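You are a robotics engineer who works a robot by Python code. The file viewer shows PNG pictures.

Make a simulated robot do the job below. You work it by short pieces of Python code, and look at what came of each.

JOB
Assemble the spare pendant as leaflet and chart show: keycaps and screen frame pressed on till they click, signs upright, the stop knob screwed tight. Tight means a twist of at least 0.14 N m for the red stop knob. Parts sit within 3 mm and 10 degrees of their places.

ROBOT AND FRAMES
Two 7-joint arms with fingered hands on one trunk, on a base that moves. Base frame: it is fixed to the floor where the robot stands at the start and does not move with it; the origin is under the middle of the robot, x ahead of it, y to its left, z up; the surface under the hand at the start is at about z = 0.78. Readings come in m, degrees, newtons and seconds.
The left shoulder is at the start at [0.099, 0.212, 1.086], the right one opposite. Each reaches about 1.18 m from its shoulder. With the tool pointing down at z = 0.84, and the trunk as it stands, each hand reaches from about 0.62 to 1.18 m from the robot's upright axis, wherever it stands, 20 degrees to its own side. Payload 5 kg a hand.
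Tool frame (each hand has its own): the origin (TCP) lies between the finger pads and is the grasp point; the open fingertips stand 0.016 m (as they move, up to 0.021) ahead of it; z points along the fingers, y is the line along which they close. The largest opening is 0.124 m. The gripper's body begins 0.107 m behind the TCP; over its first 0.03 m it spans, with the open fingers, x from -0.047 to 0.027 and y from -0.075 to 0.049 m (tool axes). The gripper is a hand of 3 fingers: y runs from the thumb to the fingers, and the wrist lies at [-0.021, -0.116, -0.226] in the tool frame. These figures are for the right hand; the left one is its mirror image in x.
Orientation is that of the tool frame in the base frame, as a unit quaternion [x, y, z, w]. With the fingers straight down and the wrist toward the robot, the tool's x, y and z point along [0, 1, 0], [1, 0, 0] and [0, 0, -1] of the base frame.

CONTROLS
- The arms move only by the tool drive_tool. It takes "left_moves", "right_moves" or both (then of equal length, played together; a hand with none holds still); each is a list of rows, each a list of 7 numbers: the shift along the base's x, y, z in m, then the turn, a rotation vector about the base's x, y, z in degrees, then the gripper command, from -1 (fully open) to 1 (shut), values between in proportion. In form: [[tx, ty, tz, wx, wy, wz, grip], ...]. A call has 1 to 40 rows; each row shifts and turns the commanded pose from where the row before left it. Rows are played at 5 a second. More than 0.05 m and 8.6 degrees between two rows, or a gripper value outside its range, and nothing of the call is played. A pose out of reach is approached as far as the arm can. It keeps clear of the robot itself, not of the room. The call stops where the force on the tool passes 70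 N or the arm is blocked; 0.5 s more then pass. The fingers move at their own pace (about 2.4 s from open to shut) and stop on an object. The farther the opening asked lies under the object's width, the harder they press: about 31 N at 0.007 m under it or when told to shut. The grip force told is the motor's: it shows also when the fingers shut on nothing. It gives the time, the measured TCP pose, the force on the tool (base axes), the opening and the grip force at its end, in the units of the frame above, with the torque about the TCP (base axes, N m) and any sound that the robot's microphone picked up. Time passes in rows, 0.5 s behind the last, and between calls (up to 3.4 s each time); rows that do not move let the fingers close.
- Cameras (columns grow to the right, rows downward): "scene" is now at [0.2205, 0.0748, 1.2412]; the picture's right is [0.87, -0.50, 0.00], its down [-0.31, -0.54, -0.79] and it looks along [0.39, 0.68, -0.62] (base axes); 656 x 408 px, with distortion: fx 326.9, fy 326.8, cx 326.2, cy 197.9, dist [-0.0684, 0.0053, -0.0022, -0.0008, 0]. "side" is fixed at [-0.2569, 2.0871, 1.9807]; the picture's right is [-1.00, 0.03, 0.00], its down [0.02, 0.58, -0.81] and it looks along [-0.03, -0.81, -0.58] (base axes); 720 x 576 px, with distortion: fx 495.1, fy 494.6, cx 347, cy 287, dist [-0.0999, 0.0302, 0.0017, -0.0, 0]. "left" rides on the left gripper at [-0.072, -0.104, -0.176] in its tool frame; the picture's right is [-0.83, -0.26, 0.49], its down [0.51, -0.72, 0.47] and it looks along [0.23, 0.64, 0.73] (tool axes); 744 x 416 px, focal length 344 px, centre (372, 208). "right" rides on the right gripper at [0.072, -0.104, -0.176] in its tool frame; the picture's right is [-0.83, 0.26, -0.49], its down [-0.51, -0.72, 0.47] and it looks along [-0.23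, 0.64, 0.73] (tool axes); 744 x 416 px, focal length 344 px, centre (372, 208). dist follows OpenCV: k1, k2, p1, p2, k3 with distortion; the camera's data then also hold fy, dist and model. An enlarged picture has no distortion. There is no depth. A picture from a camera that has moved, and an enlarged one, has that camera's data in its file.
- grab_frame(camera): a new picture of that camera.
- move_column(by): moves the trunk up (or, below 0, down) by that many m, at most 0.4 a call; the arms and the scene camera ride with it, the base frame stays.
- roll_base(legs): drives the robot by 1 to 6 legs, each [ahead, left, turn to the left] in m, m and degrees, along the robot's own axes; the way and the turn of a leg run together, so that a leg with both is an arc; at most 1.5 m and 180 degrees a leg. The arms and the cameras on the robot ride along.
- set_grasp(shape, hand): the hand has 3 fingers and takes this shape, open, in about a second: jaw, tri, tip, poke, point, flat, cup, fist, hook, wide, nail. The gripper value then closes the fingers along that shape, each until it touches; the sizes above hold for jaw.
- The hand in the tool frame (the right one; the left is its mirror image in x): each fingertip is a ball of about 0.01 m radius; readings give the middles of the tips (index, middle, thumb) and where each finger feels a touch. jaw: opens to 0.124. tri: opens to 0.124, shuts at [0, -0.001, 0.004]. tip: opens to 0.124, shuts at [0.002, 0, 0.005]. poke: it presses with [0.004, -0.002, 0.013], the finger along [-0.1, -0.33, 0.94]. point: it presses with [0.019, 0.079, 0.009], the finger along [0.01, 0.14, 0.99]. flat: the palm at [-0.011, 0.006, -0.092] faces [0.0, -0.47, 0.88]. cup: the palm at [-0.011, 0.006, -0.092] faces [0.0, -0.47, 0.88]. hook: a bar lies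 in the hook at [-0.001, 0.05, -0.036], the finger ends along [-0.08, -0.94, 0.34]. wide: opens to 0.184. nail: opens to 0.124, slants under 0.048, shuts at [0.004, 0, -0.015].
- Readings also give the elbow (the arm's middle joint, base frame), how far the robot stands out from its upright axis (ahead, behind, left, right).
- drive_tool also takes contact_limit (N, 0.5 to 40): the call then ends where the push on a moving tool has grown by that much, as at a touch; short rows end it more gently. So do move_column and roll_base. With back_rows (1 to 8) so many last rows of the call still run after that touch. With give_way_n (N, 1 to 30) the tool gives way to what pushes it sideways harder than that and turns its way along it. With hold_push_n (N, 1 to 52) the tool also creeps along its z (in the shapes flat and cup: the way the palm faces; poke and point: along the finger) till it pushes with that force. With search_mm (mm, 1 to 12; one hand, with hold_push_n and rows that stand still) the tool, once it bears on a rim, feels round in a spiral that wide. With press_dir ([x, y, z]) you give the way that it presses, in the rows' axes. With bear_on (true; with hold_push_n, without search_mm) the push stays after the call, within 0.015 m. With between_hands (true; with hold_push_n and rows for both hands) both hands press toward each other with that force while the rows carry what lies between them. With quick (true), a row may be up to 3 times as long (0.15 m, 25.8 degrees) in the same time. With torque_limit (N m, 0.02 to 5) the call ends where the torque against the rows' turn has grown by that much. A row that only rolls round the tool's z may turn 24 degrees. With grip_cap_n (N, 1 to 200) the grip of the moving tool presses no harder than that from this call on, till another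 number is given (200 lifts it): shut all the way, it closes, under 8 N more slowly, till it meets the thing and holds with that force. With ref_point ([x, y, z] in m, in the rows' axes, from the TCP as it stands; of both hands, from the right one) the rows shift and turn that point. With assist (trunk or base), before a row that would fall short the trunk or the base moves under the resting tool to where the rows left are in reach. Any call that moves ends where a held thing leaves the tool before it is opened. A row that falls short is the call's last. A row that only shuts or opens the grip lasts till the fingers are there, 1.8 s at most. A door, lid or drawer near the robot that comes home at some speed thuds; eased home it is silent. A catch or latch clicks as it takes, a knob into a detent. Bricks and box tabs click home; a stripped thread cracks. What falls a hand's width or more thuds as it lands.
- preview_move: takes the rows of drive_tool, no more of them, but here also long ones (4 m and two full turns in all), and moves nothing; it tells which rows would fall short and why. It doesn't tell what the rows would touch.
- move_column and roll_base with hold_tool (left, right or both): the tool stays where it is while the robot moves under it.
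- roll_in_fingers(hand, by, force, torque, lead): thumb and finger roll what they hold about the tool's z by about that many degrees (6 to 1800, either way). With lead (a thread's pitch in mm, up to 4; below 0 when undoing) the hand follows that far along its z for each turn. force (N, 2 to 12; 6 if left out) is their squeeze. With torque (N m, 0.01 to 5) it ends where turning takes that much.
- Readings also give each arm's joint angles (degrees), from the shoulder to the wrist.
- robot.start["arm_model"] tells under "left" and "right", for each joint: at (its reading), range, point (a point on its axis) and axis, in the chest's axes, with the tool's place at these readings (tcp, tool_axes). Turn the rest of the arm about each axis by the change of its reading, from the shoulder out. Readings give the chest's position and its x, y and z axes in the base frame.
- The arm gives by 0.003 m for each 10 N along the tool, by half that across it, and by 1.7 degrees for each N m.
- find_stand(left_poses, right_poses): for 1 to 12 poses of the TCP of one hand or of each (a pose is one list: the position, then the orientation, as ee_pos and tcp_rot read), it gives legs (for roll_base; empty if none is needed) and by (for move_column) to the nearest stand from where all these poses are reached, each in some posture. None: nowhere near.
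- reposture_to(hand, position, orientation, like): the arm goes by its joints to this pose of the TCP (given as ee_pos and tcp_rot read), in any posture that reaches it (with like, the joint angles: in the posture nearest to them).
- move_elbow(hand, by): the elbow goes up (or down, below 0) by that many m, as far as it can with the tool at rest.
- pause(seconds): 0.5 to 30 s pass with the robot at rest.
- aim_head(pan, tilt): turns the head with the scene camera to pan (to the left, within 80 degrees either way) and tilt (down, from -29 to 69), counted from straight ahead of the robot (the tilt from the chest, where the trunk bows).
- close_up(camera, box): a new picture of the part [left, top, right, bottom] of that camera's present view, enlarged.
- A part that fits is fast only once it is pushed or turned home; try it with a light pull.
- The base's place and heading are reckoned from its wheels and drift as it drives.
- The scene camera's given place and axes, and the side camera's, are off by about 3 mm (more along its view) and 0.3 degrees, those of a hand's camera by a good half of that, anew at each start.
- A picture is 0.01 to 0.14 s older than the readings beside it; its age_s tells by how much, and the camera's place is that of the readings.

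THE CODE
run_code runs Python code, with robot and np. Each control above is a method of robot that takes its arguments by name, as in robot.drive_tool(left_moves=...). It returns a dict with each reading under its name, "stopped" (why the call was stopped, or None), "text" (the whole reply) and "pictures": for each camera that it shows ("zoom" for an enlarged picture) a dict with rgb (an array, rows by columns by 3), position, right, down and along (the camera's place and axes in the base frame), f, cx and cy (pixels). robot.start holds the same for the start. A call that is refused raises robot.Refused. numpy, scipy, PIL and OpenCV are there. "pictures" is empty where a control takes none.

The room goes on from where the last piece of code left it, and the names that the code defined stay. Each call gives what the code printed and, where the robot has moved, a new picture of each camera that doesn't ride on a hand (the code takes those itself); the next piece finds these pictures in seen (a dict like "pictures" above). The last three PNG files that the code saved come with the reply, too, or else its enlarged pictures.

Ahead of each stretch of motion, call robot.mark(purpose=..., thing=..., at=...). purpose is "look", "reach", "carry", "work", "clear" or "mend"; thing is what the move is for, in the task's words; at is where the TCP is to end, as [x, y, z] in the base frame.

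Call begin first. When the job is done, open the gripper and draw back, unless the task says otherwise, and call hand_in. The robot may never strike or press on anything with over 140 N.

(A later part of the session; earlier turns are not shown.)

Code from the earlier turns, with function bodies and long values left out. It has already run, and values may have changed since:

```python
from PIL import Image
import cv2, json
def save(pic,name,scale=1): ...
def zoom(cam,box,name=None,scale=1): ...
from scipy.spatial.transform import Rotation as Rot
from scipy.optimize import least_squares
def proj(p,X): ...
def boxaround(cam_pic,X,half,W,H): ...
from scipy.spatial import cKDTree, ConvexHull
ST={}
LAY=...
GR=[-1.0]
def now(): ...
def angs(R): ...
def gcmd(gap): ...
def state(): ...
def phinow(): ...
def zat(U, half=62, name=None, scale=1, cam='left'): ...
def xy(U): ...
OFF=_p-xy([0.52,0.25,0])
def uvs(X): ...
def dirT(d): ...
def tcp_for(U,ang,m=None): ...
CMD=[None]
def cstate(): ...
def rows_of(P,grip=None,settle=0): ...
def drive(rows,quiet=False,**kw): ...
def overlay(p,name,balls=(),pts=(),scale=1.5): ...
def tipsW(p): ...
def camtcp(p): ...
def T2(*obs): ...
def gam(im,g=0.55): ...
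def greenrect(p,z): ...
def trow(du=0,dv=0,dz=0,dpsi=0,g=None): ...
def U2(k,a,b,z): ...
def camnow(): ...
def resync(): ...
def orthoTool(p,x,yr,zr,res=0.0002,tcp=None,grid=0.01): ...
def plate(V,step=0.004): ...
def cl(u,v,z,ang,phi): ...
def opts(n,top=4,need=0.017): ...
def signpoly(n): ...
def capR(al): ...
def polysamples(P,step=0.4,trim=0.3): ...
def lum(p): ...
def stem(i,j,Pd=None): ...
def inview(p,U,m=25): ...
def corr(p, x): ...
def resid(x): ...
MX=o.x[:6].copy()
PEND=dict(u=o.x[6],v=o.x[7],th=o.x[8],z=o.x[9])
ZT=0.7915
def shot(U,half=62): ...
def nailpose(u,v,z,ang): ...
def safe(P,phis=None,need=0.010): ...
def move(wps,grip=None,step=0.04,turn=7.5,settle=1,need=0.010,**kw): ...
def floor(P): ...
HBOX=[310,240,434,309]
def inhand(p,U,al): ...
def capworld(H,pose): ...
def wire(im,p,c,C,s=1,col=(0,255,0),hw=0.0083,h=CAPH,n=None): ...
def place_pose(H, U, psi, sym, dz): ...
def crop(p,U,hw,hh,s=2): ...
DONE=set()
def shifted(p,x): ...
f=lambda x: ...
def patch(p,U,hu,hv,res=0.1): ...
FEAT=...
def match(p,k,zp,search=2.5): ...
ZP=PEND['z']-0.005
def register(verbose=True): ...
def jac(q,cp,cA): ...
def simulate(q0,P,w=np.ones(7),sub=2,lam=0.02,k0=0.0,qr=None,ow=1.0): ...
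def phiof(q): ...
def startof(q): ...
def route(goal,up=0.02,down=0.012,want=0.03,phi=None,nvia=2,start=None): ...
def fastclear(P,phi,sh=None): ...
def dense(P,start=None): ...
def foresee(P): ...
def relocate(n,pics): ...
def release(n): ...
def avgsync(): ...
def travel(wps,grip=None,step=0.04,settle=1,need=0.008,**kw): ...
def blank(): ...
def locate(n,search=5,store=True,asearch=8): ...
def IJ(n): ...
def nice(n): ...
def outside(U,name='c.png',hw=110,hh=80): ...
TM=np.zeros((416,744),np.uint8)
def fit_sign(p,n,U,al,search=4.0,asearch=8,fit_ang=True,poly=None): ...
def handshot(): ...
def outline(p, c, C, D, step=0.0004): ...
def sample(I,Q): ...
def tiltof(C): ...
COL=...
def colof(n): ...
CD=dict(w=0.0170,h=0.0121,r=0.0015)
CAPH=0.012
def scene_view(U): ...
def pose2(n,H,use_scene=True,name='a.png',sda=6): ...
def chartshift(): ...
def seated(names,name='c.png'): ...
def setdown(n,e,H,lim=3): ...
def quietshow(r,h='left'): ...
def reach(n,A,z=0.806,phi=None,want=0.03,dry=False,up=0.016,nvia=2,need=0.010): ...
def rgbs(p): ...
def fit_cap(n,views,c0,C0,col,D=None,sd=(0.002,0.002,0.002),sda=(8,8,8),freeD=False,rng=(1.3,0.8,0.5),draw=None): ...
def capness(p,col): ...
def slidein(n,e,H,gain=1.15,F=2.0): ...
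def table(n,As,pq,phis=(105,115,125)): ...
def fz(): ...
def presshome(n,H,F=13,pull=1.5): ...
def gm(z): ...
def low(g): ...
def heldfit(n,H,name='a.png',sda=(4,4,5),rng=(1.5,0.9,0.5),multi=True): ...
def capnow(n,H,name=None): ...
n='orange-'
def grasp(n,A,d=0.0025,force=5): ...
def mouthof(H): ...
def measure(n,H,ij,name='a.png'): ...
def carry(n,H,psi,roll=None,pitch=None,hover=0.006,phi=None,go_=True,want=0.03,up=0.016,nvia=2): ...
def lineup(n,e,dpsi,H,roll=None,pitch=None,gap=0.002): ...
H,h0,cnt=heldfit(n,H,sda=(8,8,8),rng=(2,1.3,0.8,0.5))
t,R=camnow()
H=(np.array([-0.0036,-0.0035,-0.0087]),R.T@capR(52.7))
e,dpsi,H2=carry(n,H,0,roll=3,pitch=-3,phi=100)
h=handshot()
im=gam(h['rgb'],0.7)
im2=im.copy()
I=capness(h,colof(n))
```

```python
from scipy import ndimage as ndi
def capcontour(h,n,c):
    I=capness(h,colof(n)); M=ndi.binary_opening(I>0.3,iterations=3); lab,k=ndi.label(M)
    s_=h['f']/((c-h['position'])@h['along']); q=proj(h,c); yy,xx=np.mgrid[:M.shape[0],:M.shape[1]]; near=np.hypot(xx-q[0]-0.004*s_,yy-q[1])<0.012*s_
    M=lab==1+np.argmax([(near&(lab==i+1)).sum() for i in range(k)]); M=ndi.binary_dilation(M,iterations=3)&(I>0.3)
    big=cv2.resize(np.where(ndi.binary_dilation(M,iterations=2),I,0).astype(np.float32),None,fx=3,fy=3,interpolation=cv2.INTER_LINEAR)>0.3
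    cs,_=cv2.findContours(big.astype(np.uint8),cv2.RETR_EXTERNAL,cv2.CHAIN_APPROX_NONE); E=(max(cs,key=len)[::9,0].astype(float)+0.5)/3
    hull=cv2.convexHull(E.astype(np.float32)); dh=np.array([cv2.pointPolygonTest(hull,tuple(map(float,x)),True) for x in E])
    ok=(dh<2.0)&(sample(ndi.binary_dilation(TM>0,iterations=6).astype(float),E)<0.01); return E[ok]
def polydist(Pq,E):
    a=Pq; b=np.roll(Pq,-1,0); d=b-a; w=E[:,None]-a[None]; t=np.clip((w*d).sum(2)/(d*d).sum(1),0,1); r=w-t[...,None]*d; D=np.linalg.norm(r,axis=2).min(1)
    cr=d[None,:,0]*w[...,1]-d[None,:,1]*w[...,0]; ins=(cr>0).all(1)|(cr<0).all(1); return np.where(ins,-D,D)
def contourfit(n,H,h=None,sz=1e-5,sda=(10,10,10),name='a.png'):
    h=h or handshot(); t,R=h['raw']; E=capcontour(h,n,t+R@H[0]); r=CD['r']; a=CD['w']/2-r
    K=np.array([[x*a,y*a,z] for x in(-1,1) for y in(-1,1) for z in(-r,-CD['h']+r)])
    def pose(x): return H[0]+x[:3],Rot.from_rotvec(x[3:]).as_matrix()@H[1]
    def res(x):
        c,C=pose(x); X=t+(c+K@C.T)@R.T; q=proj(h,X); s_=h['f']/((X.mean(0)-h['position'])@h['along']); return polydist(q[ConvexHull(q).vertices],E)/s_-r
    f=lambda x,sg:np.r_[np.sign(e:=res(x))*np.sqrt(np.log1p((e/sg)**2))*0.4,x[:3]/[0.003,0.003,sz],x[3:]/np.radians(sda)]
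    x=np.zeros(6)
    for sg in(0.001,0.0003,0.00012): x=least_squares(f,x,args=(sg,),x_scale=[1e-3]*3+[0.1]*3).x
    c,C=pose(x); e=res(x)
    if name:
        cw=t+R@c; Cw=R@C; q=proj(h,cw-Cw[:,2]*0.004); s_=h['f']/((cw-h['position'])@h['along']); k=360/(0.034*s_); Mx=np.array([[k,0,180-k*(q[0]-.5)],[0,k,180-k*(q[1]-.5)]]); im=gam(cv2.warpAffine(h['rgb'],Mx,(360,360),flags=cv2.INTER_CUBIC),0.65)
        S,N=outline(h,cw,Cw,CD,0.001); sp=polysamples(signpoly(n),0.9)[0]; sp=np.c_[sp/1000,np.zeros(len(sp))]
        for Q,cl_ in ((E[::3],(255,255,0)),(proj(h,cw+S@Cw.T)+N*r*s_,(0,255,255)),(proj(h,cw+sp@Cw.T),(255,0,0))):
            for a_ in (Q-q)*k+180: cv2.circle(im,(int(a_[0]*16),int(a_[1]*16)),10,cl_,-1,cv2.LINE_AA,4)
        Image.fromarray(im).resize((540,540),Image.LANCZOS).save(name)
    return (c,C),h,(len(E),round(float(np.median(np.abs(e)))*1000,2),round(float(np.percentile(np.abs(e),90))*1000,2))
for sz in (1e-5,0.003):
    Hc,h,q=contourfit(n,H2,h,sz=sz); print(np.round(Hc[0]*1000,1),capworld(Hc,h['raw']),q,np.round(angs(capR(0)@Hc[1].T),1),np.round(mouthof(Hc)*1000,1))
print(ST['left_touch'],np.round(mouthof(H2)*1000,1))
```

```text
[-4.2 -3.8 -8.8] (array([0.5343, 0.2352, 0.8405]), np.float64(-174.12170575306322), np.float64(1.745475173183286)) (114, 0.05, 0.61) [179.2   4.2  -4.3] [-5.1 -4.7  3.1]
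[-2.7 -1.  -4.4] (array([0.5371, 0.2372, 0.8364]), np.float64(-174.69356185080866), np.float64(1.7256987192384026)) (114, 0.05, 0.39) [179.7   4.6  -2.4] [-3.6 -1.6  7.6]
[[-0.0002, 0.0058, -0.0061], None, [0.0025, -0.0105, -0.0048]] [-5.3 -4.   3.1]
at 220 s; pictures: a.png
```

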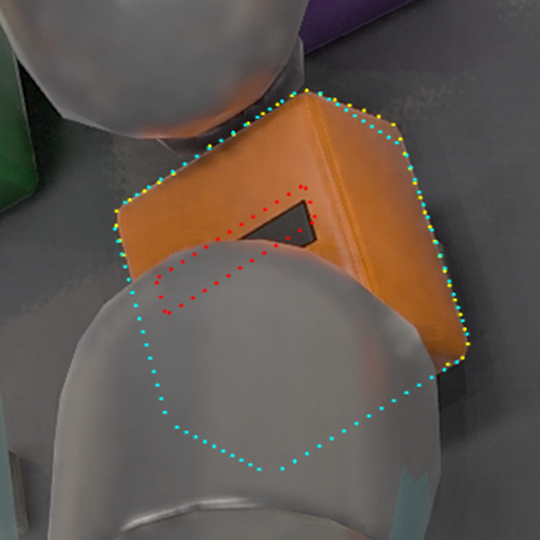

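```python
def capcontour(h,n,c):
    I=capness(h,colof(n)); M=ndi.binary_opening(I>0.3,iterations=3); lab,k=ndi.label(M)
    s_=h['f']/((c-h['position'])@h['along']); q=proj(h,c); yy,xx=np.mgrid[:M.shape[0],:M.shape[1]]; near=np.hypot(xx-q[0]-0.004*s_,yy-q[1])<0.012*s_
    M=lab==1+np.argmax([(near&(lab==i+1)).sum() for i in range(k)]); M=ndi.binary_dilation(M,iterations=3)&(I>0.3)
    big=cv2.resize(np.where(ndi.binary_dilation(M,iterations=2),I,0).astype(np.float32),None,fx=3,fy=3,interpolation=cv2.INTER_LINEAR)>0.3
    cs,_=cv2.findContours(big.astype(np.uint8),cv2.RETR_LIST,cv2.CHAIN_APPROX_NONE); E=(np.vstack([c_[::9,0] for c_ in cs if len(c_)>60]).astype(float)+0.5)/3
    hull=cv2.convexHull(E.astype(np.float32)); dh=np.array([cv2.pointPolygonTest(hull,tuple(map(float,x)),True) for x in E])
    free=sample(ndi.binary_dilation(TM>0,iterations=5).astype(float),E)<0.01
    return E[(dh<2.0)&free],E[(dh>10)&free&(np.linalg.norm(E-q,axis=1)<0.0075*s_)]
def contourfit(n,H,h=None,sz=1e-5,sda=(10,10,10),name='a.png',starts=((0,0),(8,0),(-6,0),(4,8),(4,-8))):
    h=h or handshot(); t,R=h['raw']; E,Es=capcontour(h,n,t+R@H[0]); r=CD['r']; a=CD['w']/2-r
    K=np.array([[x*a,y*a,z] for x in(-1,1) for y in(-1,1) for z in(-r,-CD['h']+r)]); SP=np.c_[signpoly(n)/1000,np.zeros(len(signpoly(n)))]
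    def pose(x): return H[0]+x[:3],Rot.from_rotvec(x[3:]).as_matrix()@H[1]
    def res(x):
        c,C=pose(x); X=t+(c+K@C.T)@R.T; q=proj(h,X); s_=h['f']/((X.mean(0)-h['position'])@h['along']); e=polydist(q[ConvexHull(q).vertices],E)/s_-r
        return np.r_[e,np.abs(polydist(proj(h,t+(c+SP@C.T)@R.T),Es))/s_] if len(Es) else e
    f=lambda x,sg:np.r_[np.sign(e:=res(x))*np.sqrt(np.log1p((e/sg)**2))*0.4,x[:3]/[0.003,0.003,sz],x[3:]/np.radians(sda)]
    best=None
    for px,ry in starts:
        x=np.r_[0,0,0,np.radians([px,ry,0])]
        for sg in(0.001,0.0003,0.00015): o=least_squares(f,x,args=(sg,),x_scale=[1e-3]*3+[0.1]*3,max_nfev=30); x=o.x
        if best is None or o.cost<best.cost: best=o
    x=best.x; c,C=pose(x); e=res(x)
    if name:
        cw=t+R@c; Cw=R@C; q=proj(h,cw-Cw[:,2]*0.004); s_=h['f']/((cw-h['position'])@h['along']); k=360/(0.034*s_); Mx=np.array([[k,0,180-k*(q[0]-.5)],[0,k,180-k*(q[1]-.5)]]); im=gam(cv2.warpAffine(h['rgb'],Mx,(360,360),flags=cv2.INTER_CUBIC),0.65)
        S,N=outline(h,cw,Cw,CD,0.001); sp=polysamples(signpoly(n),0.9)[0]; sp=np.c_[sp/1000,np.zeros(len(sp))]
        for Q,cl_ in ((np.vstack([E[::3],Es[::2]]),(255,255,0)),(proj(h,cw+S@Cw.T)+N*r*s_,(0,255,255)),(proj(h,cw+sp@Cw.T),(255,0,0))):
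            for a_ in (Q-q)*k+180: cv2.circle(im,(int(a_[0]*16),int(a_[1]*16)),10,cl_,-1,cv2.LINE_AA,4)
        Image.fromarray(im).resize((480,480),Image.LANCZOS).save(name)
    return (c,C),h,(len(E),len(Es),round(float(np.median(np.abs(e)))*1000,2),round(float(np.percentile(np.abs(e),90))*1000,2))
for sz,nm in ((0.003,'b.png'),(1e-5,'a.png')):
    Hc,h,q=contourfit(n,H2,h,sz=sz,name=nm); print(np.round(Hc[0]*1000,1),capworld(Hc,h['raw']),q,np.round(angs(capR(0)@Hc[1].T),1),np.round(mouthof(Hc)*1000,1))
```

```text
[-3.  -3.1 -6.1] (array([0.5351, 0.2366, 0.838 ]), np.float64(-179.37659857581053), np.float64(13.261804746917655)) (114, 16, 0.06, 0.59) [-176.4    7.3    9.6] [-4.5 -1.1  5.6]
[-3.9 -4.4 -8.8] (array([0.5337, 0.2354, 0.8405]), np.float64(-176.0145730605649), np.float64(5.584774407774067)) (114, 16, 0.06, 0.66) [-179.2    6.5    1.3] [-5.3 -4.1  3.1]
at 220 s; pictures: b.png, a.png
```

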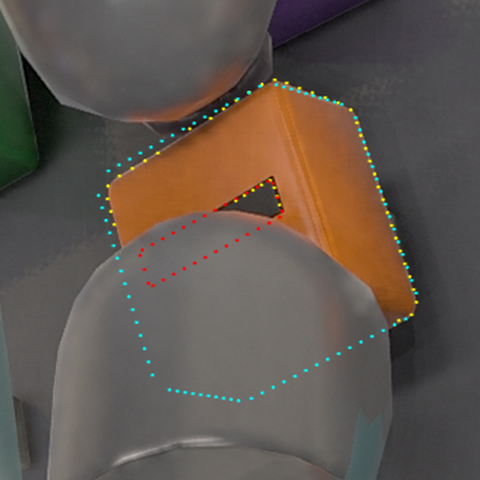

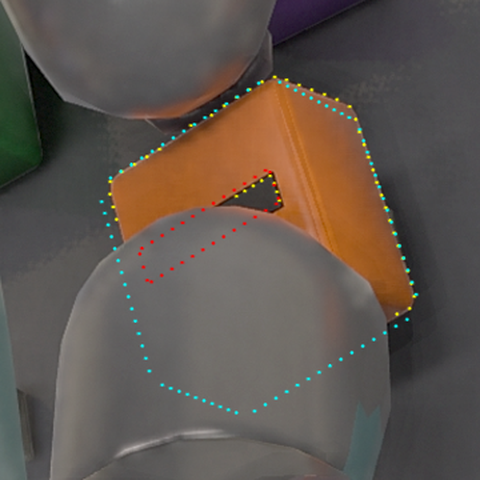

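```python
t,R=h['raw']; E,Es=capcontour(h,n,t+R@H2[0]); SP=np.c_[signpoly(n)/1000,np.zeros(4)]
def res2(x,Hb=H2):
    c,C=Hb[0]+x[:3],Rot.from_rotvec(x[3:6]).as_matrix()@Hb[1]; r=CD['r']; a=(CD['w']+x[6])/2-r
    K=np.array([[x_*a,y*a,z] for x_ in(-1,1) for y in(-1,1) for z in(-r,-CD['h']-x[7]+r)])
    X=t+(c+K@C.T)@R.T; q=proj(h,X); s_=h['f']/((X.mean(0)-h['position'])@h['along']); e=polydist(q[ConvexHull(q).vertices],E)/s_-r
    return np.r_[e,polydist(proj(h,t+(c+SP@C.T)@R.T),Es)/s_]
for szz,sd_ in((1e-5,1e-6),(0.004,1e-6),(1e-5,0.001)):
  for px,ry in((0,0),(10,0),(20,0),(-10,0)):
    o=least_squares(lambda x:np.r_[res2(x)/0.0001,x[:3]/[0.004,0.004,szz],x[3:6]/0.4,x[6:]/sd_],np.r_[0,0,0,np.radians([px,ry,0]),0,0],x_scale=[1e-3]*3+[0.1]*3+[1e-3]*2,loss='soft_l1'); x=o.x
    Hc=(H2[0]+x[:3],Rot.from_rotvec(x[3:6]).as_matrix()@H2[1]); print(szz,px,round(o.cost,1),np.round(Hc[0]*1000,1),np.round(angs(capR(0)@Hc[1].T),1),np.round(x[6:]*1000,2),np.round(mouthof(Hc)*1000,1))
print(h['f'],h['cx'],h['cy'],HBOX)
```

```text
1e-05 0 205.3 [-3.9 -4.7 -8.8] [-177.4    6.9    7.3] [-0. -0.] [-5.4 -3.2  3. ]
1e-05 10 205.3 [-3.9 -4.7 -8.8] [-177.4    6.9    7.3] [-0. -0.] [-5.4 -3.2  3. ]
1e-05 20 205.3 [-3.9 -4.7 -8.8] [-177.4    6.9    7.3] [-0. -0.] [-5.4 -3.2  3. ]
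1e-05 -10 205.3 [-3.9 -4.7 -8.8] [-177.4    6.9    7.3] [-0. -0.] [-5.4 -3.2  3. ]
0.004 0 114.2 [-1.6 -0.6 -2.3] [-177.5    8.5    6.4] [ 0. -0.] [-3.4  0.7  9.5]
0.004 10 114.2 [-1.6 -0.6 -2.3] [-177.5    8.5    6.4] [ 0. -0.] [-3.4  0.7  9.5]
0.004 20 114.2 [-1.6 -0.6 -2.3] [-177.5    8.5    6.4] [ 0. -0.] [-3.4  0.7  9.5]
0.004 -10 114.2 [-1.6 -0.6 -2.3] [-177.5    8.5    6.4] [ 0. -0.] [-3.4  0.7  9.5]
1e-05 0 19.8 [-4.2 -4.9 -8.8] [-177.5   11.2    5.2] [ 0.18 -1.8 ] [-6.5 -3.9  2.9]
1e-05 10 19.8 [-4.2 -4.9 -8.8] [-177.5   11.2    5.2] [ 0.18 -1.8 ] [-6.5 -3.9  2.9]
1e-05 20 19.8 [-4.2 -4.9 -8.8] [-177.5   11.2    5.2] [ 0.18 -1.8 ] [-6.5 -3.9  2.9]
1e-05 -10 19.8 [-4.2 -4.9 -8.8] [-177.5   11.2    5.2] [ 0.18 -1.8 ] [-6.5 -3.9  2.9]
2065.3 372.0 -191.0 [310, 240, 434, 309]
at 220 s; pictures: none, as the robot has not moved
```

```python
d,k=register(True)
z0=0.0071
for nn in ['orange+','purple+','purple-']:
    S=stem(*IJ(nn))+[0,0,z0]
    ph=corr(zat(S,60),MX); o=fit_sign(ph,nn,S+d,PEND['th'],search=3)
    if o is None: continue
    cpos=uvs(ph['position']); ry=(S+d-cpos); ry/=-ry[2]
    print(nn,'hand: off',np.round((o[:2]-(S+d)[:2])*1000,2),'score',o[3].round(2),'per mm lower ->',np.round(-ry[:2],2))
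    col=colof(nn); c,C,Dx,cnt=fit_cap(nn,[ph],xy(np.r_[o[:2],S[2]+d[2]]),capR(o[2]),col,sd=(.002,.002,1e-5),sda=(.01,.01,4),freeD=True,draw=nn[0]+nn[-1].replace('+','p').replace('-','m')+'.png',rng=(2,1.3,0.8,0.5)); print('   ',{k:round(v*1000,2) for k,v in Dx.items()},cnt)
cs=uvs(robot.grab_frame(camera='scene')['pictures']['scene']['position']); ry=stem(0,2)-cs; print('scene per mm lower',np.round(ry[:2]/ry[2],2))
```

```text
marks 8 shift mm [ 1.56  0.11 -0.28] sd [0.12 0.1  0.23] max res 0.29
orange+ hand: off [0.5 0.1] score 1.0 per mm lower -> [-0.65 -0.29]
    {'w': np.float64(16.77), 'h': np.float64(13.3), 'r': np.float64(0.72)} [216, 144]
purple+ hand: off [0.87 0.16] score 0.99 per mm lower -> [-0.83 -0.3 ]
    {'w': np.float64(16.79), 'h': np.float64(13.72), 'r': np.float64(1.17)} [206, 143]
purple- hand: off [-0.78 -0.61] score 0.48 per mm lower -> [-0.83 -0.51]
    {'w': np.float64(16.62), 'h': np.float64(11.54), 'r': np.float64(1.3)} [104, 43]
scene per mm lower [-0.52 -0.13]
at 220 s; pictures: op.png, pp.png, pm.png
```

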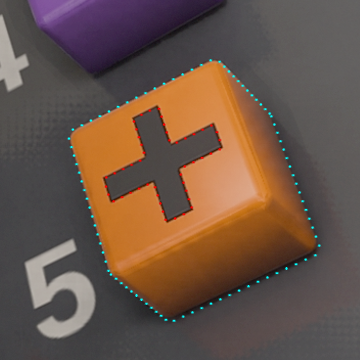

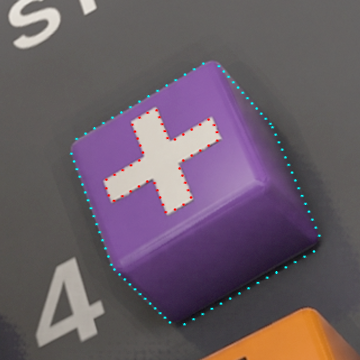

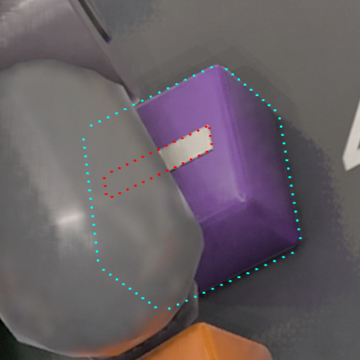

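```python
HT={}
def ht(n): return HT.get(n,0.0121 if n.endswith('+') else 0.0102 if n.endswith('-') else 0.0112)
def use(n):
    global CAPH,ZT
    CAPH=ht(n); CD['h']=CAPH; ZT=0.7915-0.0121+CAPH
def seated(names,name='c.png'):
    s=scene_view([0.55,0.255,0.825])
    for nn in names:
        S=stem(*IJ(nn))+[0,0,ht(nn)-0.004]; o=fit_sign(s,nn,S,PEND['th'],search=3,fit_ang=nn not in('pink','teal'))
        print('  seated',nn,np.round((o[:2]-S[:2])*1000,2),'deg',round(o[2],1),'score',o[3].round(2))
    if name: save(s,name)
def contourfit(n,H,h=None,sz=1e-5,sda=(10,10,10),name='a.png',starts=((0,0),(4,8))):
    h=h or handshot(); t,R=h['raw']; E,Es=capcontour(h,n,t+R@H[0]); r=CD['r']; a=CD['w']/2-r
    K=np.array([[x*a,y*a,z] for x in(-1,1) for y in(-1,1) for z in(-r,-CD['h']+r)]); SP=np.c_[signpoly(n)/1000,np.zeros(len(signpoly(n)))]
    def pose(x): return H[0]+x[:3],Rot.from_rotvec(x[3:]).as_matrix()@H[1]
    def res(x):
        c,C=pose(x); X=t+(c+K@C.T)@R.T; q=proj(h,X); s_=h['f']/((X.mean(0)-h['position'])@h['along']); e=polydist(q[ConvexHull(q).vertices],E)/s_-r
        return np.r_[e,np.abs(polydist(proj(h,t+(c+SP@C.T)@R.T),Es))/s_] if len(Es) else e
    f=lambda x:np.r_[res(x)/0.0001,x[:3]/[0.004,0.004,sz],x[3:]/np.radians(sda)]
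    best=None
    for px,ry in starts:
        o=least_squares(f,np.r_[0,0,0,np.radians([px,ry,0])*(min(sda[:2])>2)],x_scale=[1e-3]*3+[0.1]*3,loss='soft_l1'); o=least_squares(f,o.x,x_scale=[1e-3]*3+[0.1]*3,loss='cauchy',f_scale=2)
        if best is None or o.cost<best.cost: best=o
    x=best.x; c,C=pose(x); e=res(x)
    if name:
        cw=t+R@c; Cw=R@C; q=proj(h,cw-Cw[:,2]*0.004); s_=h['f']/((cw-h['position'])@h['along']); k=360/(0.034*s_); Mx=np.array([[k,0,180-k*(q[0]-.5)],[0,k,180-k*(q[1]-.5)]]); im=gam(cv2.warpAffine(h['rgb'],Mx,(360,360),flags=cv2.INTER_CUBIC),0.65)
        S,N=outline(h,cw,Cw,CD,0.001); sp=polysamples(signpoly(n),0.9)[0]; sp=np.c_[sp/1000,np.zeros(len(sp))]
        for Q,cl_ in ((np.vstack([E[::3],Es[::2]]),(255,255,0)),(proj(h,cw+S@Cw.T)+N*r*s_,(0,255,255)),(proj(h,cw+sp@Cw.T),(255,0,0))):
            for a_ in (Q-q)*k+180: cv2.circle(im,(int(a_[0]*16),int(a_[1]*16)),10,cl_,-1,cv2.LINE_AA,4)
        Image.fromarray(im).save(name)
    return (c,C),h,(len(E),len(Es),round(float(np.median(np.abs(e)))*1000,2),round(float(np.percentile(np.abs(e),90))*1000,2))
def capnow(n,H,name=None):
    if colof(n) is None: H2,h,cnt=heldfit(n,H,name,rng=(1.3,0.8,0.45))
    else: H2,h,cnt=contourfit(n,H,name=name)
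    U,al,tilt=capworld(H2,h['raw'])
    print('cap',np.round([U[0]*1000,U[1]*1000,U[2]*1000,al],1),'tilt %.1f'%tilt,'in hand',np.round(H2[0]*1000,1),cnt,end=' ')
    return U,al,H2,h
use(n); H2=(H2[0]+np.array([0.0006,0.001,0.0018]),H2[1])
e,dpsi,H2=measure(n,H2,IJ(n)); print(np.round(state(),4))
```

```text
cap [ 534.3  235.8  838.8 -178.1] tilt 13.1 in hand [-3.7 -3.9 -7. ] (121, 16, 0.07, 0.21) marks 8 | mouth to stem mm [  3.8    0.62 -17.16] turn -1.7 level at [11.6  6.9]
[ 0.5375  0.2391  0.8318  4.9837  3.0917 -2.9667]
at 220 s; pictures: a.png
```

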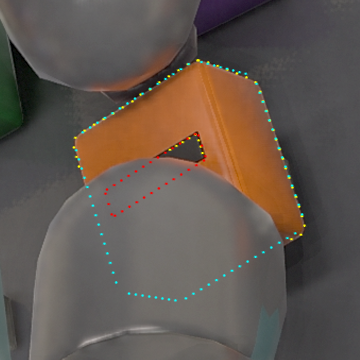

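```python
e,dpsi,H2=lineup(n,e,dpsi,H2,roll=10.5,pitch=1,gap=0.0025); print(np.round(state(),4))
```

```text
t 220.7  [0.5422 0.2371 0.8284] F [-0.1  0.2 -0.6] gap 0.0092 gf 4.6
cap [ 539.1  233.1  834.9 -180. ] tilt 5.6 in hand [-3.7 -3.9 -7. ] (121, 18, 0.07, 0.2) marks 5 | mouth to stem mm [ -0.35   1.31 -11.91] turn 0.2 level at [11.3  6.6]
[ 0.5422  0.2371  0.8284  3.398  10.7351  0.9203]
at 221 s; pictures: scene, side, a.png
```

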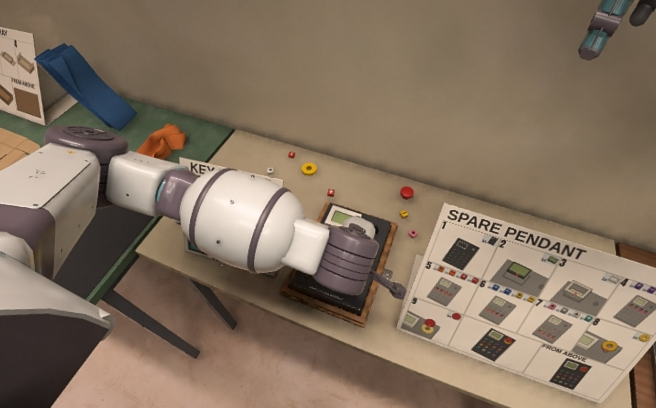

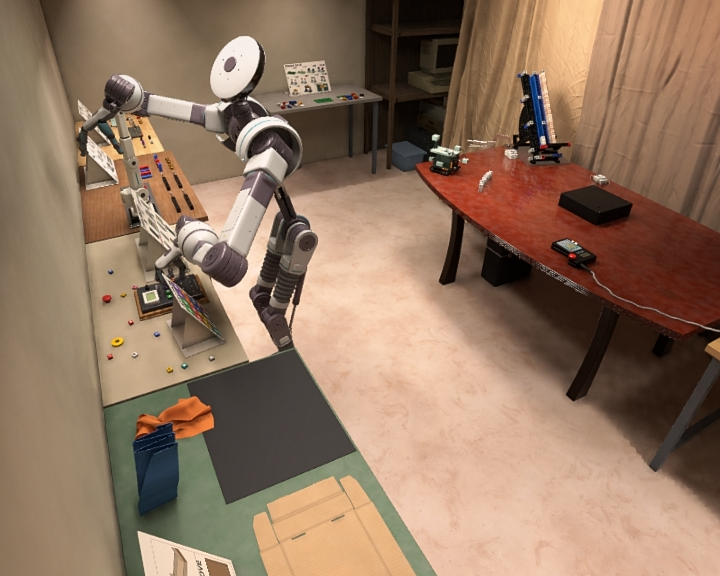

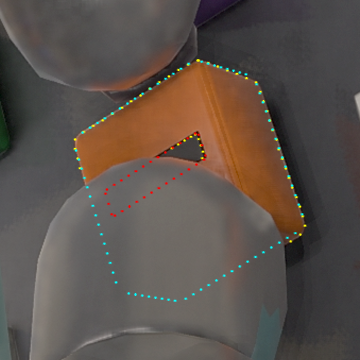

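```python
def register(verbose=True):
    full=corr(robot.grab_frame(camera='left')['pictures']['left'],MX); obs=[]; Z=[]
    feats=[(('s',i,j),stem(i,j)) for i in range(4) for j in range(4) if (i,j) not in DONE]+[(k,np.r_[FEAT[k],ZP]) for k in FEAT]
    feats+=[(('c',nn),stem(*IJ(nn))+[0,0,ht(nn)-0.004]) for nn in sum([list(x) for x in LAY],[]) if IJ(nn) in DONE and nn[-1] in'+-']
    for k,U in feats:
        q=proj(full,xy(U))
        if not(10<q[0]<734 and 8<q[1]<408) or (xy(U)-full['position'])@full['along']<0: continue
        x,y=int(q[0]),int(q[1]); pt=full['rgb'][max(y-9,0):y+10,max(x-9,0):x+10].astype(float).min(2)
        if k[0]!='c' and pt.max()-np.percentile(pt,15)<25: continue
        p=next((z for z in Z if inview(z,U,75)),None)
        if p is None: p=corr(zoom('left',boxaround(full,xy(U),80,744,416)),MX); Z.append(p)
        if k[0]=='s':
            o=fit_sign(p,'stem',U,PEND['th'],search=3,fit_ang=False)
            if o is not None and o[3]>0.66 and o[4]>0.5: obs.append((k,U,p,proj(p,xy([o[0],o[1],U[2]])),1))
        elif k[0]=='c':
            o=fit_sign(p,k[1],U,PEND['th'],search=3)
            if o is not None and o[3]>0.88: obs.append((k,U,p,proj(p,xy([o[0],o[1],U[2]])),0.55))
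        else:
            X,c=match(p,k,ZP,3.5)
            if c>0.85: obs.append((k,U,p,proj(p,xy(X)),1))
    def f(d): 
        e=[(proj(p,xy(U+d))-q)/p['f']*0.23/0.00015*w for k,U,p,q,w in obs]
        return np.r_[np.ravel(e),d/0.0011]
    o=least_squares(f,np.zeros(3),x_scale=1e-3,loss='soft_l1'); d=o.x
    if verbose: print('marks',[x[0] for x in obs],'shift mm',np.round(d*1000,2),'sd',np.round(np.sqrt(np.diag(np.linalg.inv(o.jac.T@o.jac)))*1000,2),'res',np.round(f(d)[:-3]*0.15,2) if obs else None)
    return d,len(obs)
print(LAY); register(True)
e,dpsi,H2=measure(n,H2,IJ(n))
e,dpsi,H2=setdown(n,e*[1,0.7,1],H2,lim=2.5); print(ST['left_touch'],ST['left_wrist_torque'])
```

```text
[['green-', 'green+', 'purple-', 'purple+'], ['red-', 'red+', 'orange-', 'orange+'], ['yellow-', 'yellow+', 'blue-', 'blue+'], ['teal', 'tri', 'grey', 'pink']]
marks ['4', '5', '6', 'S', 'P', ('c', 'purple+'), ('c', 'orange+')] shift mm [ 1.34 -0.59  0.89] sd [0.2  0.16 0.3 ] res [ 0.01 -0.    0.08 -0.04 -0.01  0.02  0.01  0.    0.04  0.   -0.09  0.05 -0.15  0.02]
cap [539.1 233.1 834.9 180. ] tilt 5.6 in hand [-3.7 -3.9 -7. ] (121, 18, 0.07, 0.2) marks 7 | mouth to stem mm [ -0.37   1.28 -11.9 ] turn 0.2 level at [11.3  6.6]
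t 222.5 stopped in row 7 (left hand): the force on the tool changed  [0.5422 0.2385 0.8244] F [-0.9 -0.6  0.7] gap 0.009 gf 5.1
cap [539.2 234.6 830.4 179.9] tilt 3.7 in hand [-3.6 -4.  -7. ] (120, 14, 0.07, 0.28) marks 7 | mouth to stem mm [-0.3   0.35 -7.73] turn 0.3 level at [11.5  4.4]
[[-0.0009, 0.0071, -0.0061], None, [0.002, -0.0111, -0.005]] [0.0, 0.01, 0.02]
at 223 s; pictures: scene, side, a.png
```

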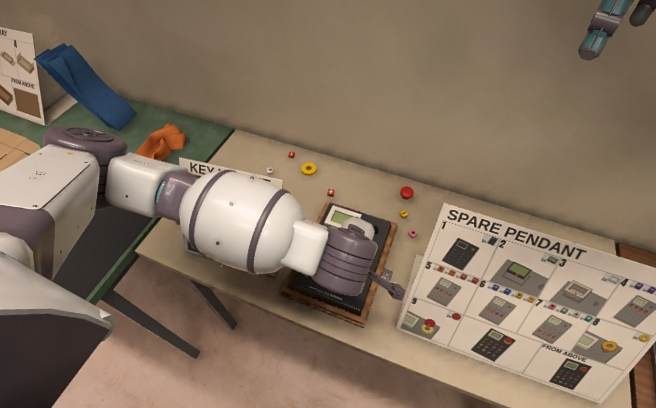

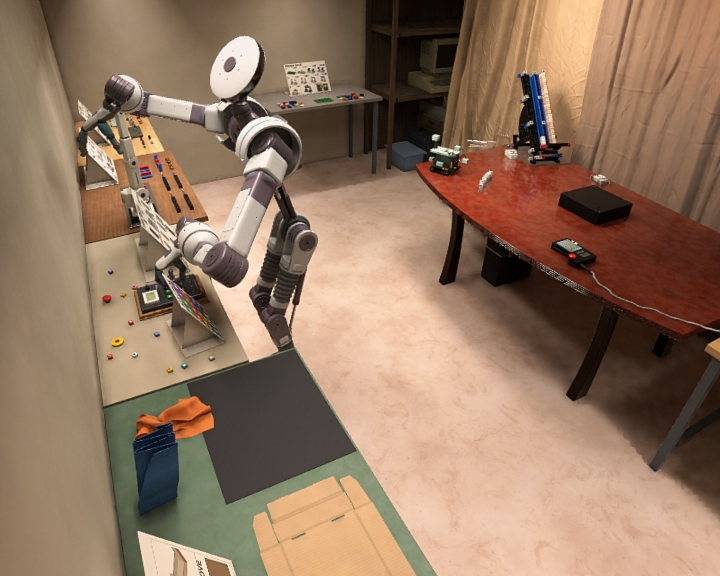

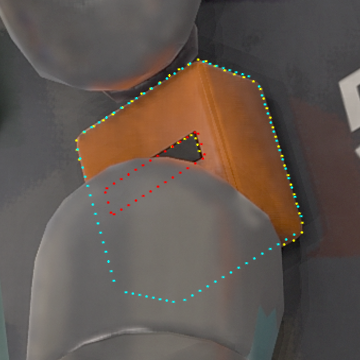

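```python
def toppress(n,e,H,F=13,dpitch=-3):
    t,R=camnow(); CMD[0]=None; s=avgsync(); cap=CMD[0][0]+R@(H[0]+[0,0.0015,0])+dirT([e[0],e[1],0]); a=np.array(s[3:])+[0,0,dpitch]
    ball=np.array([-0.0050,0.0140,-0.0135]); goal=np.array(tcp_for(uvs(cap)+[0,0,0.0095+0.003],a,ball)); mid=s+(goal-s)*0.15; mid[2]=goal[2]+0.0005
    assert fastclear(np.array([goal]),phinow()).min()>0.008
    robot.mark(purpose='work',thing=nice(n),at=[float(x) for x in xy(goal[:3]-[0,0,0.004])])
    g=gcmd(0.013); GR[0]=g
    r=drive([trow(g=g)]+rows_of(np.array([mid,(mid+goal)/2,goal]),None,0),quiet=True)
    r=drive([trow()]*7,hold_push_n=F,press_dir=[0,0,-1],grip_cap_n=25,quiet=True); snap='snap' in r['text'] or 'click' in r['text']
    Fv=np.array(r['left_contact_force']); tq=np.array(r['left_wrist_torque']); R=now()[1]
    print('  centre of push',np.round((R.T@np.array([-tq[1],tq[0],0])/max(Fv[2],1))[:2]*1000,1),'touch',r['left_touch'],'tips',r['left_fingertips'])
    if snap: DONE.add(IJ(n))
    return snap
print(toppress(n,e,H2))
h=handshot(); Image.fromarray(gam(h['rgb'],0.7)).save('a.png')
```

```text
t 224.2  [0.5274 0.241  0.8289] F [-0.4 -0.1 -0.3] gap 0.0125 gf 0.1
t 226.1  [0.5279 0.2419 0.8246] F [ 1.2  1.3 10.5] gap 0.0133 gf 0.0
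  centre of push [-11.6   8.7] touch [[-0.0109, 0.0099, -0.0055], None, None] tips [[-0.0047, 0.0162, -0.0149], [0.0123, -0.004, -0.057], [-0.0034, -0.0165, -0.0169]]
False
at 226 s; pictures: scene, side, a.png
```

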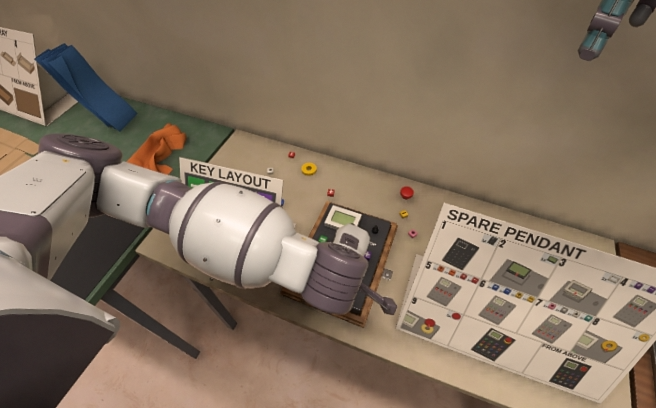

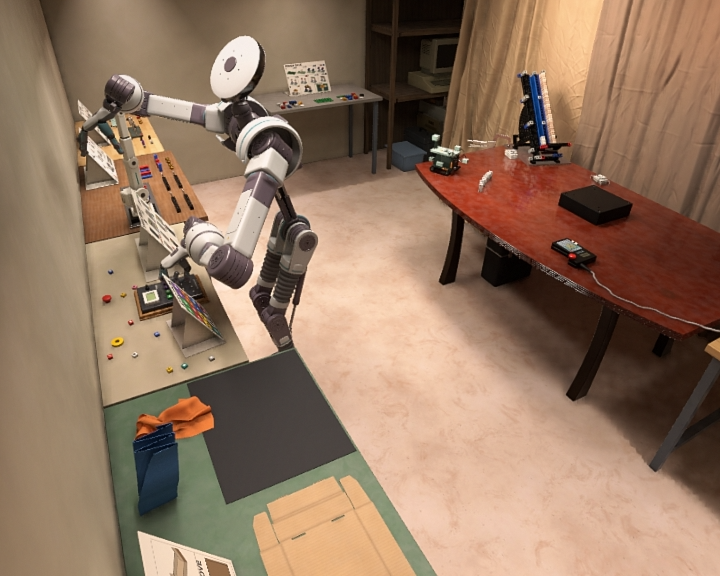

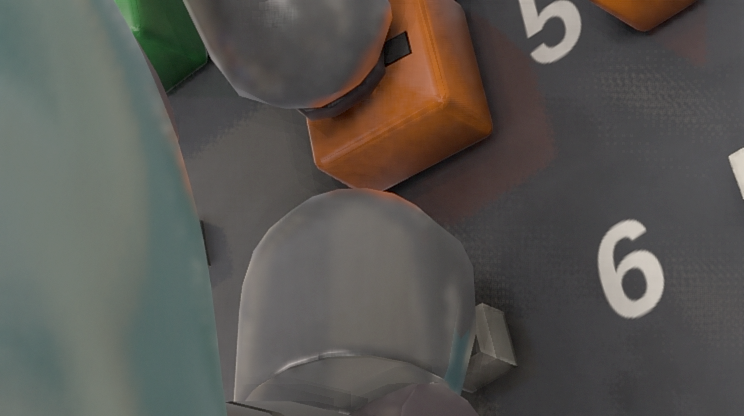

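```python
r=drive([trow()]*4,hold_push_n=16,press_dir=[0,0,-1],quiet=True); print(r['left_mean force'],r['left_touch'])
h=handshot(); Image.fromarray(gam(h['rgb'],0.7)).save('a.png')
```

```text
t 227.2  [0.5263 0.2405 0.8252] F [-0.2  1.7 16.4] gap 0.0124 gf 0.0
[-0.93, 1.5, 16.43] [[-0.0102, 0.0105, -0.0051], None, None]
at 227 s; pictures: scene, side, a.png
```

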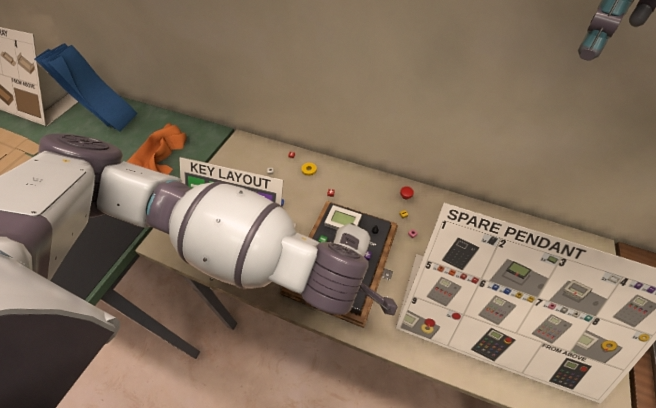

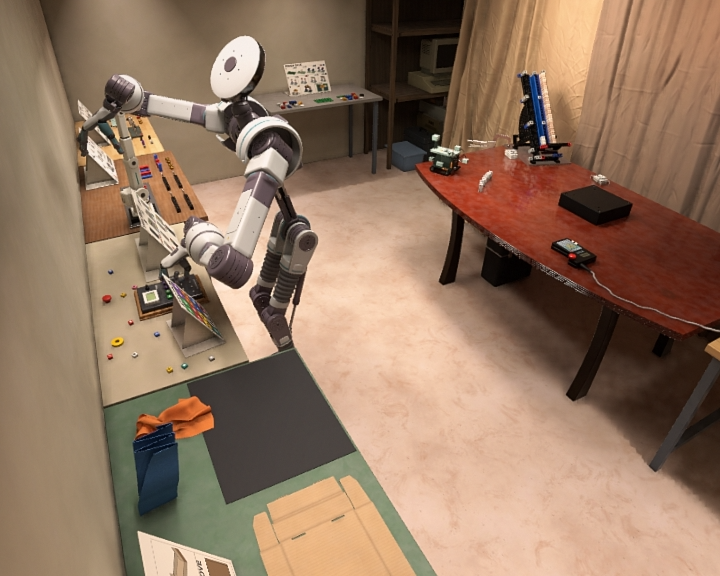

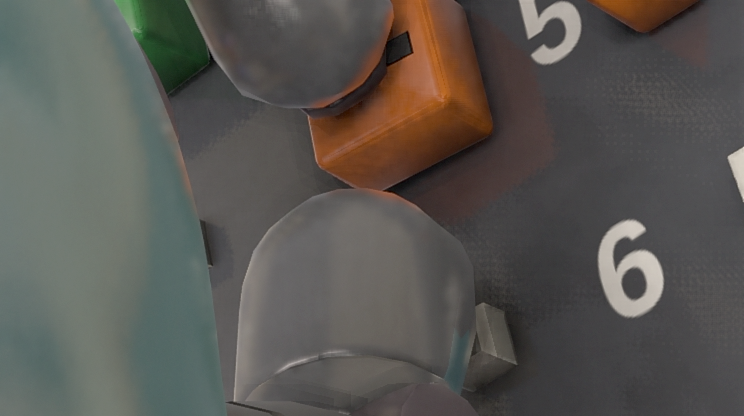

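```python
d,k=register(True); S=stem(*IJ(n))+d+[0,0,0.0076]
ph=corr(zat(S,45),MX); Image.fromarray(gam(ph['rgb'],0.7)).save('b.png')
for zz in (0.0062,0.0076):
    c,C,Dx,cnt=fit_cap(n,[ph],xy(stem(*IJ(n))+d+[0,0,zz]),capR(PEND['th']),colof(n),sd=(.002,.002,1e-5),sda=(8,8,6),draw='a.png',rng=(2,1.3,0.8,0.5))
    U=uvs(c); nz=uvs(C[:,2]+OFF); dd=uvs(C[:,1]+OFF); print(zz,np.round((U-stem(*IJ(n))-d)*1000,2),'normal deg',np.round(np.degrees(nz[:2]),1),'yaw',np.degrees(np.arctan2(dd[1],dd[0])).round(1),cnt,'mouth',np.round((U-nz*CAPH-stem(*IJ(n))-d)*1000,2))
z2=zat([0.54,0.235,0.83],half=20,cam='side'); Image.fromarray(gam(z2['rgb'],0.7)).save('c.png')
```

```text
marks [('s', 3, 0), ('s', 3, 1), '4', '5', '6', 'S', 'P', 't4', 't5', ('c', 'purple+'), ('c', 'orange+')] shift mm [ 1.31 -0.2  -0.04] sd [0.07 0.09 0.15] res [-0.27 -0.   -0.27  0.07  0.12  0.01  0.15 -0.07  0.03 -0.03  0.17  0.03  0.2   0.06 -0.05 -0.03 -0.02 -0.03 -0.    0.06 -0.1   0.01]
0.0062 [-0.1  -1.02  6.2 ] normal deg [ 1. -4.] yaw -0.9 [126, 37] mouth [-0.28 -0.31 -3.97]
0.0076 [-1.11 -1.85  7.6 ] normal deg [ 0.9 -4.6] yaw -1.1 [127, 37] mouth [-1.26 -1.04 -2.57]
at 227 s; pictures: b.png, a.png, c.png
```

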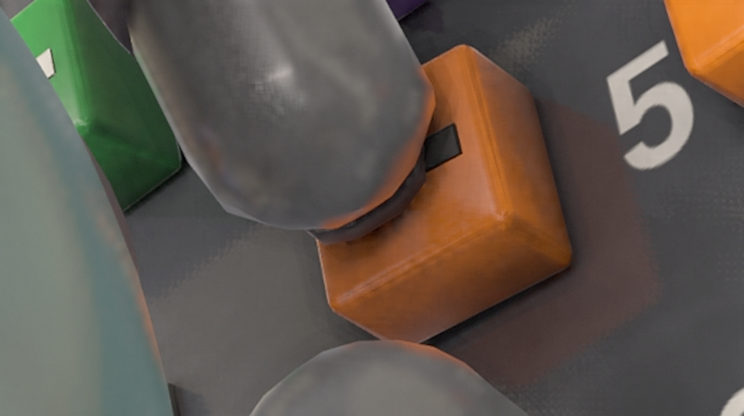

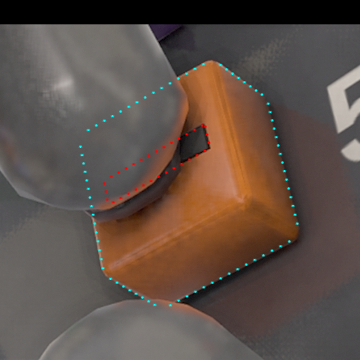

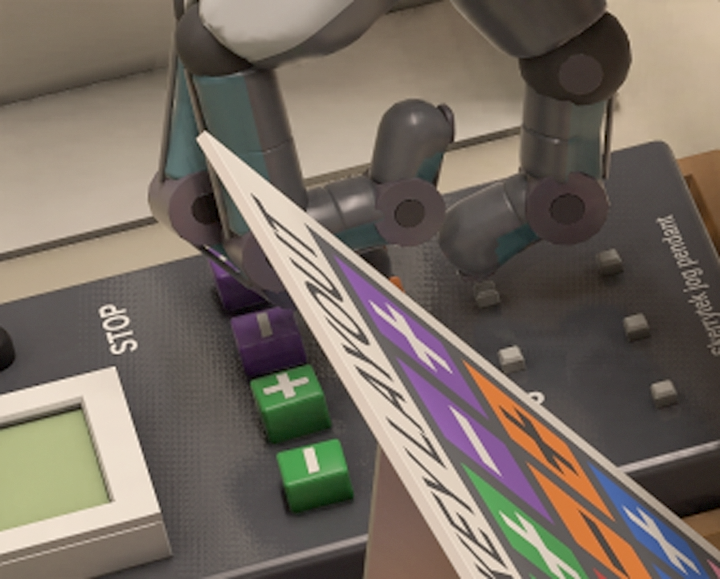

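```python
t,R=camnow(); tc=uvs(t+R@np.array(ST['left_touch'][0])); print('touch rel stem',np.round((tc-stem(*IJ(n))-d)*1000,1)); print('ball rel stem',np.round((uvs(t+R@np.array(ST['left_fingertips'][0]))-stem(*IJ(n))-d)*1000,1)); print(np.round(state(),4),ST['left_wrist_torque'],ST['left_mean force'])
im=gam(ph['rgb'],0.7)
for X,cl in((t+R@np.array(ST['left_touch'][0]),(255,0,0)),(t+R@np.array(ST['left_fingertips'][0]),(0,255,0)),(c,(0,0,255))):
    q=proj(ph,X); cv2.circle(im,(int(q[0]),int(q[1])),4,cl,-1)
Image.fromarray(im).save('a.png')
```

```text
touch rel stem [-2.2 -3.5  6.8]
ball rel stem [ 2.7 -0.4 16.9]
[ 0.5263  0.2405  0.8252  3.4275  9.879  -2.3053] [-0.07, -0.22, -0.02] [-0.93, 1.5, 16.43]
at 227 s; pictures: a.png
```

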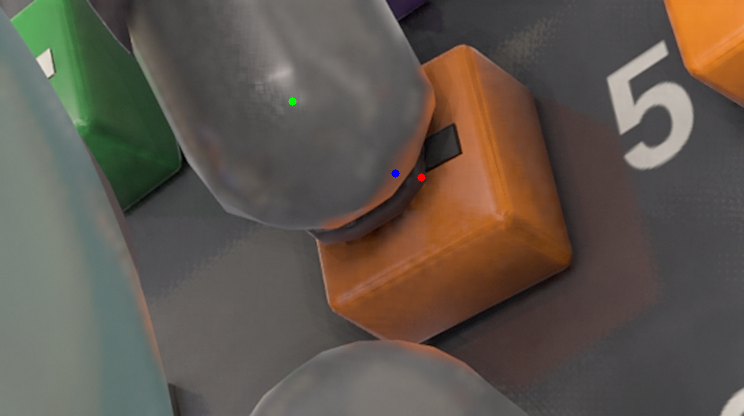

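```python
NAIL=np.array([-0.0050,0.0100,-0.0055])
def press_top(n,F=14):
    r=drive([trow()]*7,hold_push_n=F,press_dir=[0,0,-1],grip_cap_n=25,quiet=True); snap='snap' in r['text'] or 'click' in r['text']
    d,k=register(False); t,R=camnow(); tc=r['left_touch'][0]
    if tc: print('  touch',tc,'rel stem',np.round((uvs(t+R@np.array(tc))-stem(*IJ(n))-d)*1000,1),'mean force',r['left_mean force'])
    if snap: DONE.add(IJ(n))
    return snap
robot.mark(purpose='mend',thing=nice(n),at=[float(x) for x in xy(state()[:3]+[0.002,0.002,0])])
s=resync(); goal=np.array(tcp_for(stem(*IJ(n))+d+[0,0,0.0076+0.002],[s[3],1.5,s[5]],NAIL)); print(np.round(goal-s,4))
mid=s+(goal-s)*0.4; mid[2]=goal[2]
rows=rows_of(np.array([mid,goal]),None,1); rows=[trow(dz=0.0045),trow(dz=0.0035)]+rows
r=drive(rows,quiet=True); CMD[0]=None; print(np.round(state(),4))
d,k=register(False); t,R=camnow(); print('nail rel stem',np.round((uvs(t+R@NAIL)-stem(*IJ(n))-d)*1000,1))
h=handshot(); Image.fromarray(gam(h['rgb'],0.7)).save('a.png')
```

```text
[ 0.0031 -0.0023  0.0007  0.     -8.3526  0.    ]
t 228.6  [0.5307 0.2399 0.8279] F [1.1 0.1 0.8] gap 0.0143 gf 0.1
[ 0.5307  0.2399  0.8279  3.5071  2.2757 -1.9685]
nail rel stem [ 1.4  0.8 11.3]
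at 229 s; pictures: scene, side, a.png
```

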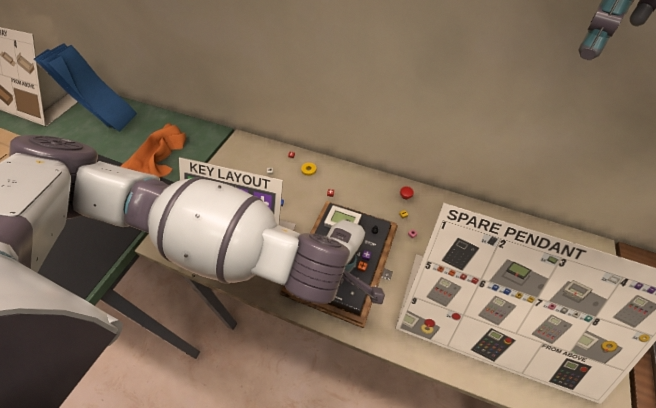

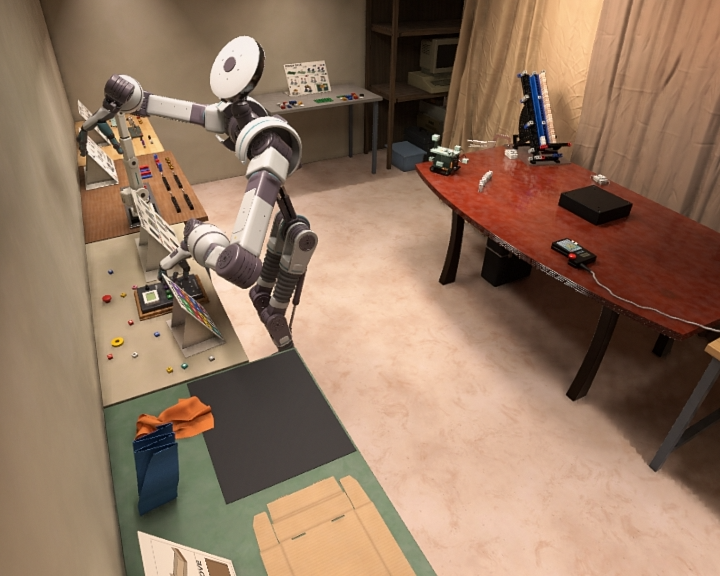

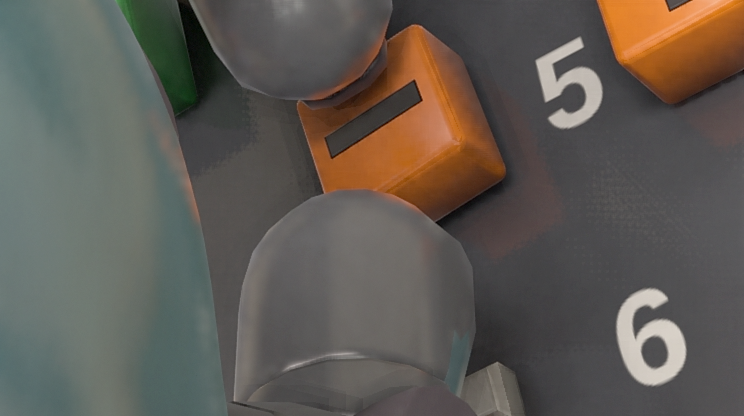

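```python
def press_top(n,F=14,corr_=(0,0)):
    r=drive([trow(corr_[0],corr_[1],-0.001)]+[trow()]*7,hold_push_n=F,press_dir=[0,0,-1],grip_cap_n=25,quiet=True); snap='snap' in r['text'] or 'click' in r['text']
    d,k=register(False); t,R=camnow(); tc=r['left_touch'][0]
    if tc: print('  touch',tc,'rel stem',np.round((uvs(t+R@np.array(tc))-stem(*IJ(n))-d)*1000,1),'mean force',r['left_mean force'])
    if snap: DONE.add(IJ(n))
    return snap
robot.mark(purpose='work',thing=nice(n),at=[float(x) for x in xy(state()[:3]+[-0.001,0,-0.004])])
print(press_top(n,14,(-0.0014,-0.0003)))
h=handshot(); Image.fromarray(gam(h['rgb'],0.7)).save('a.png')
```

```text
t 230.7  [0.5312 0.2383 0.8245] F [ 2.1  1.5 13.7] gap 0.0114 gf 0.1
  touch [-0.0098, 0.0108, -0.0053] rel stem [ 2.1 -3.9  6.4] mean force [1.31, 2.17, 13.72]
False
at 231 s; pictures: scene, side, a.png
```

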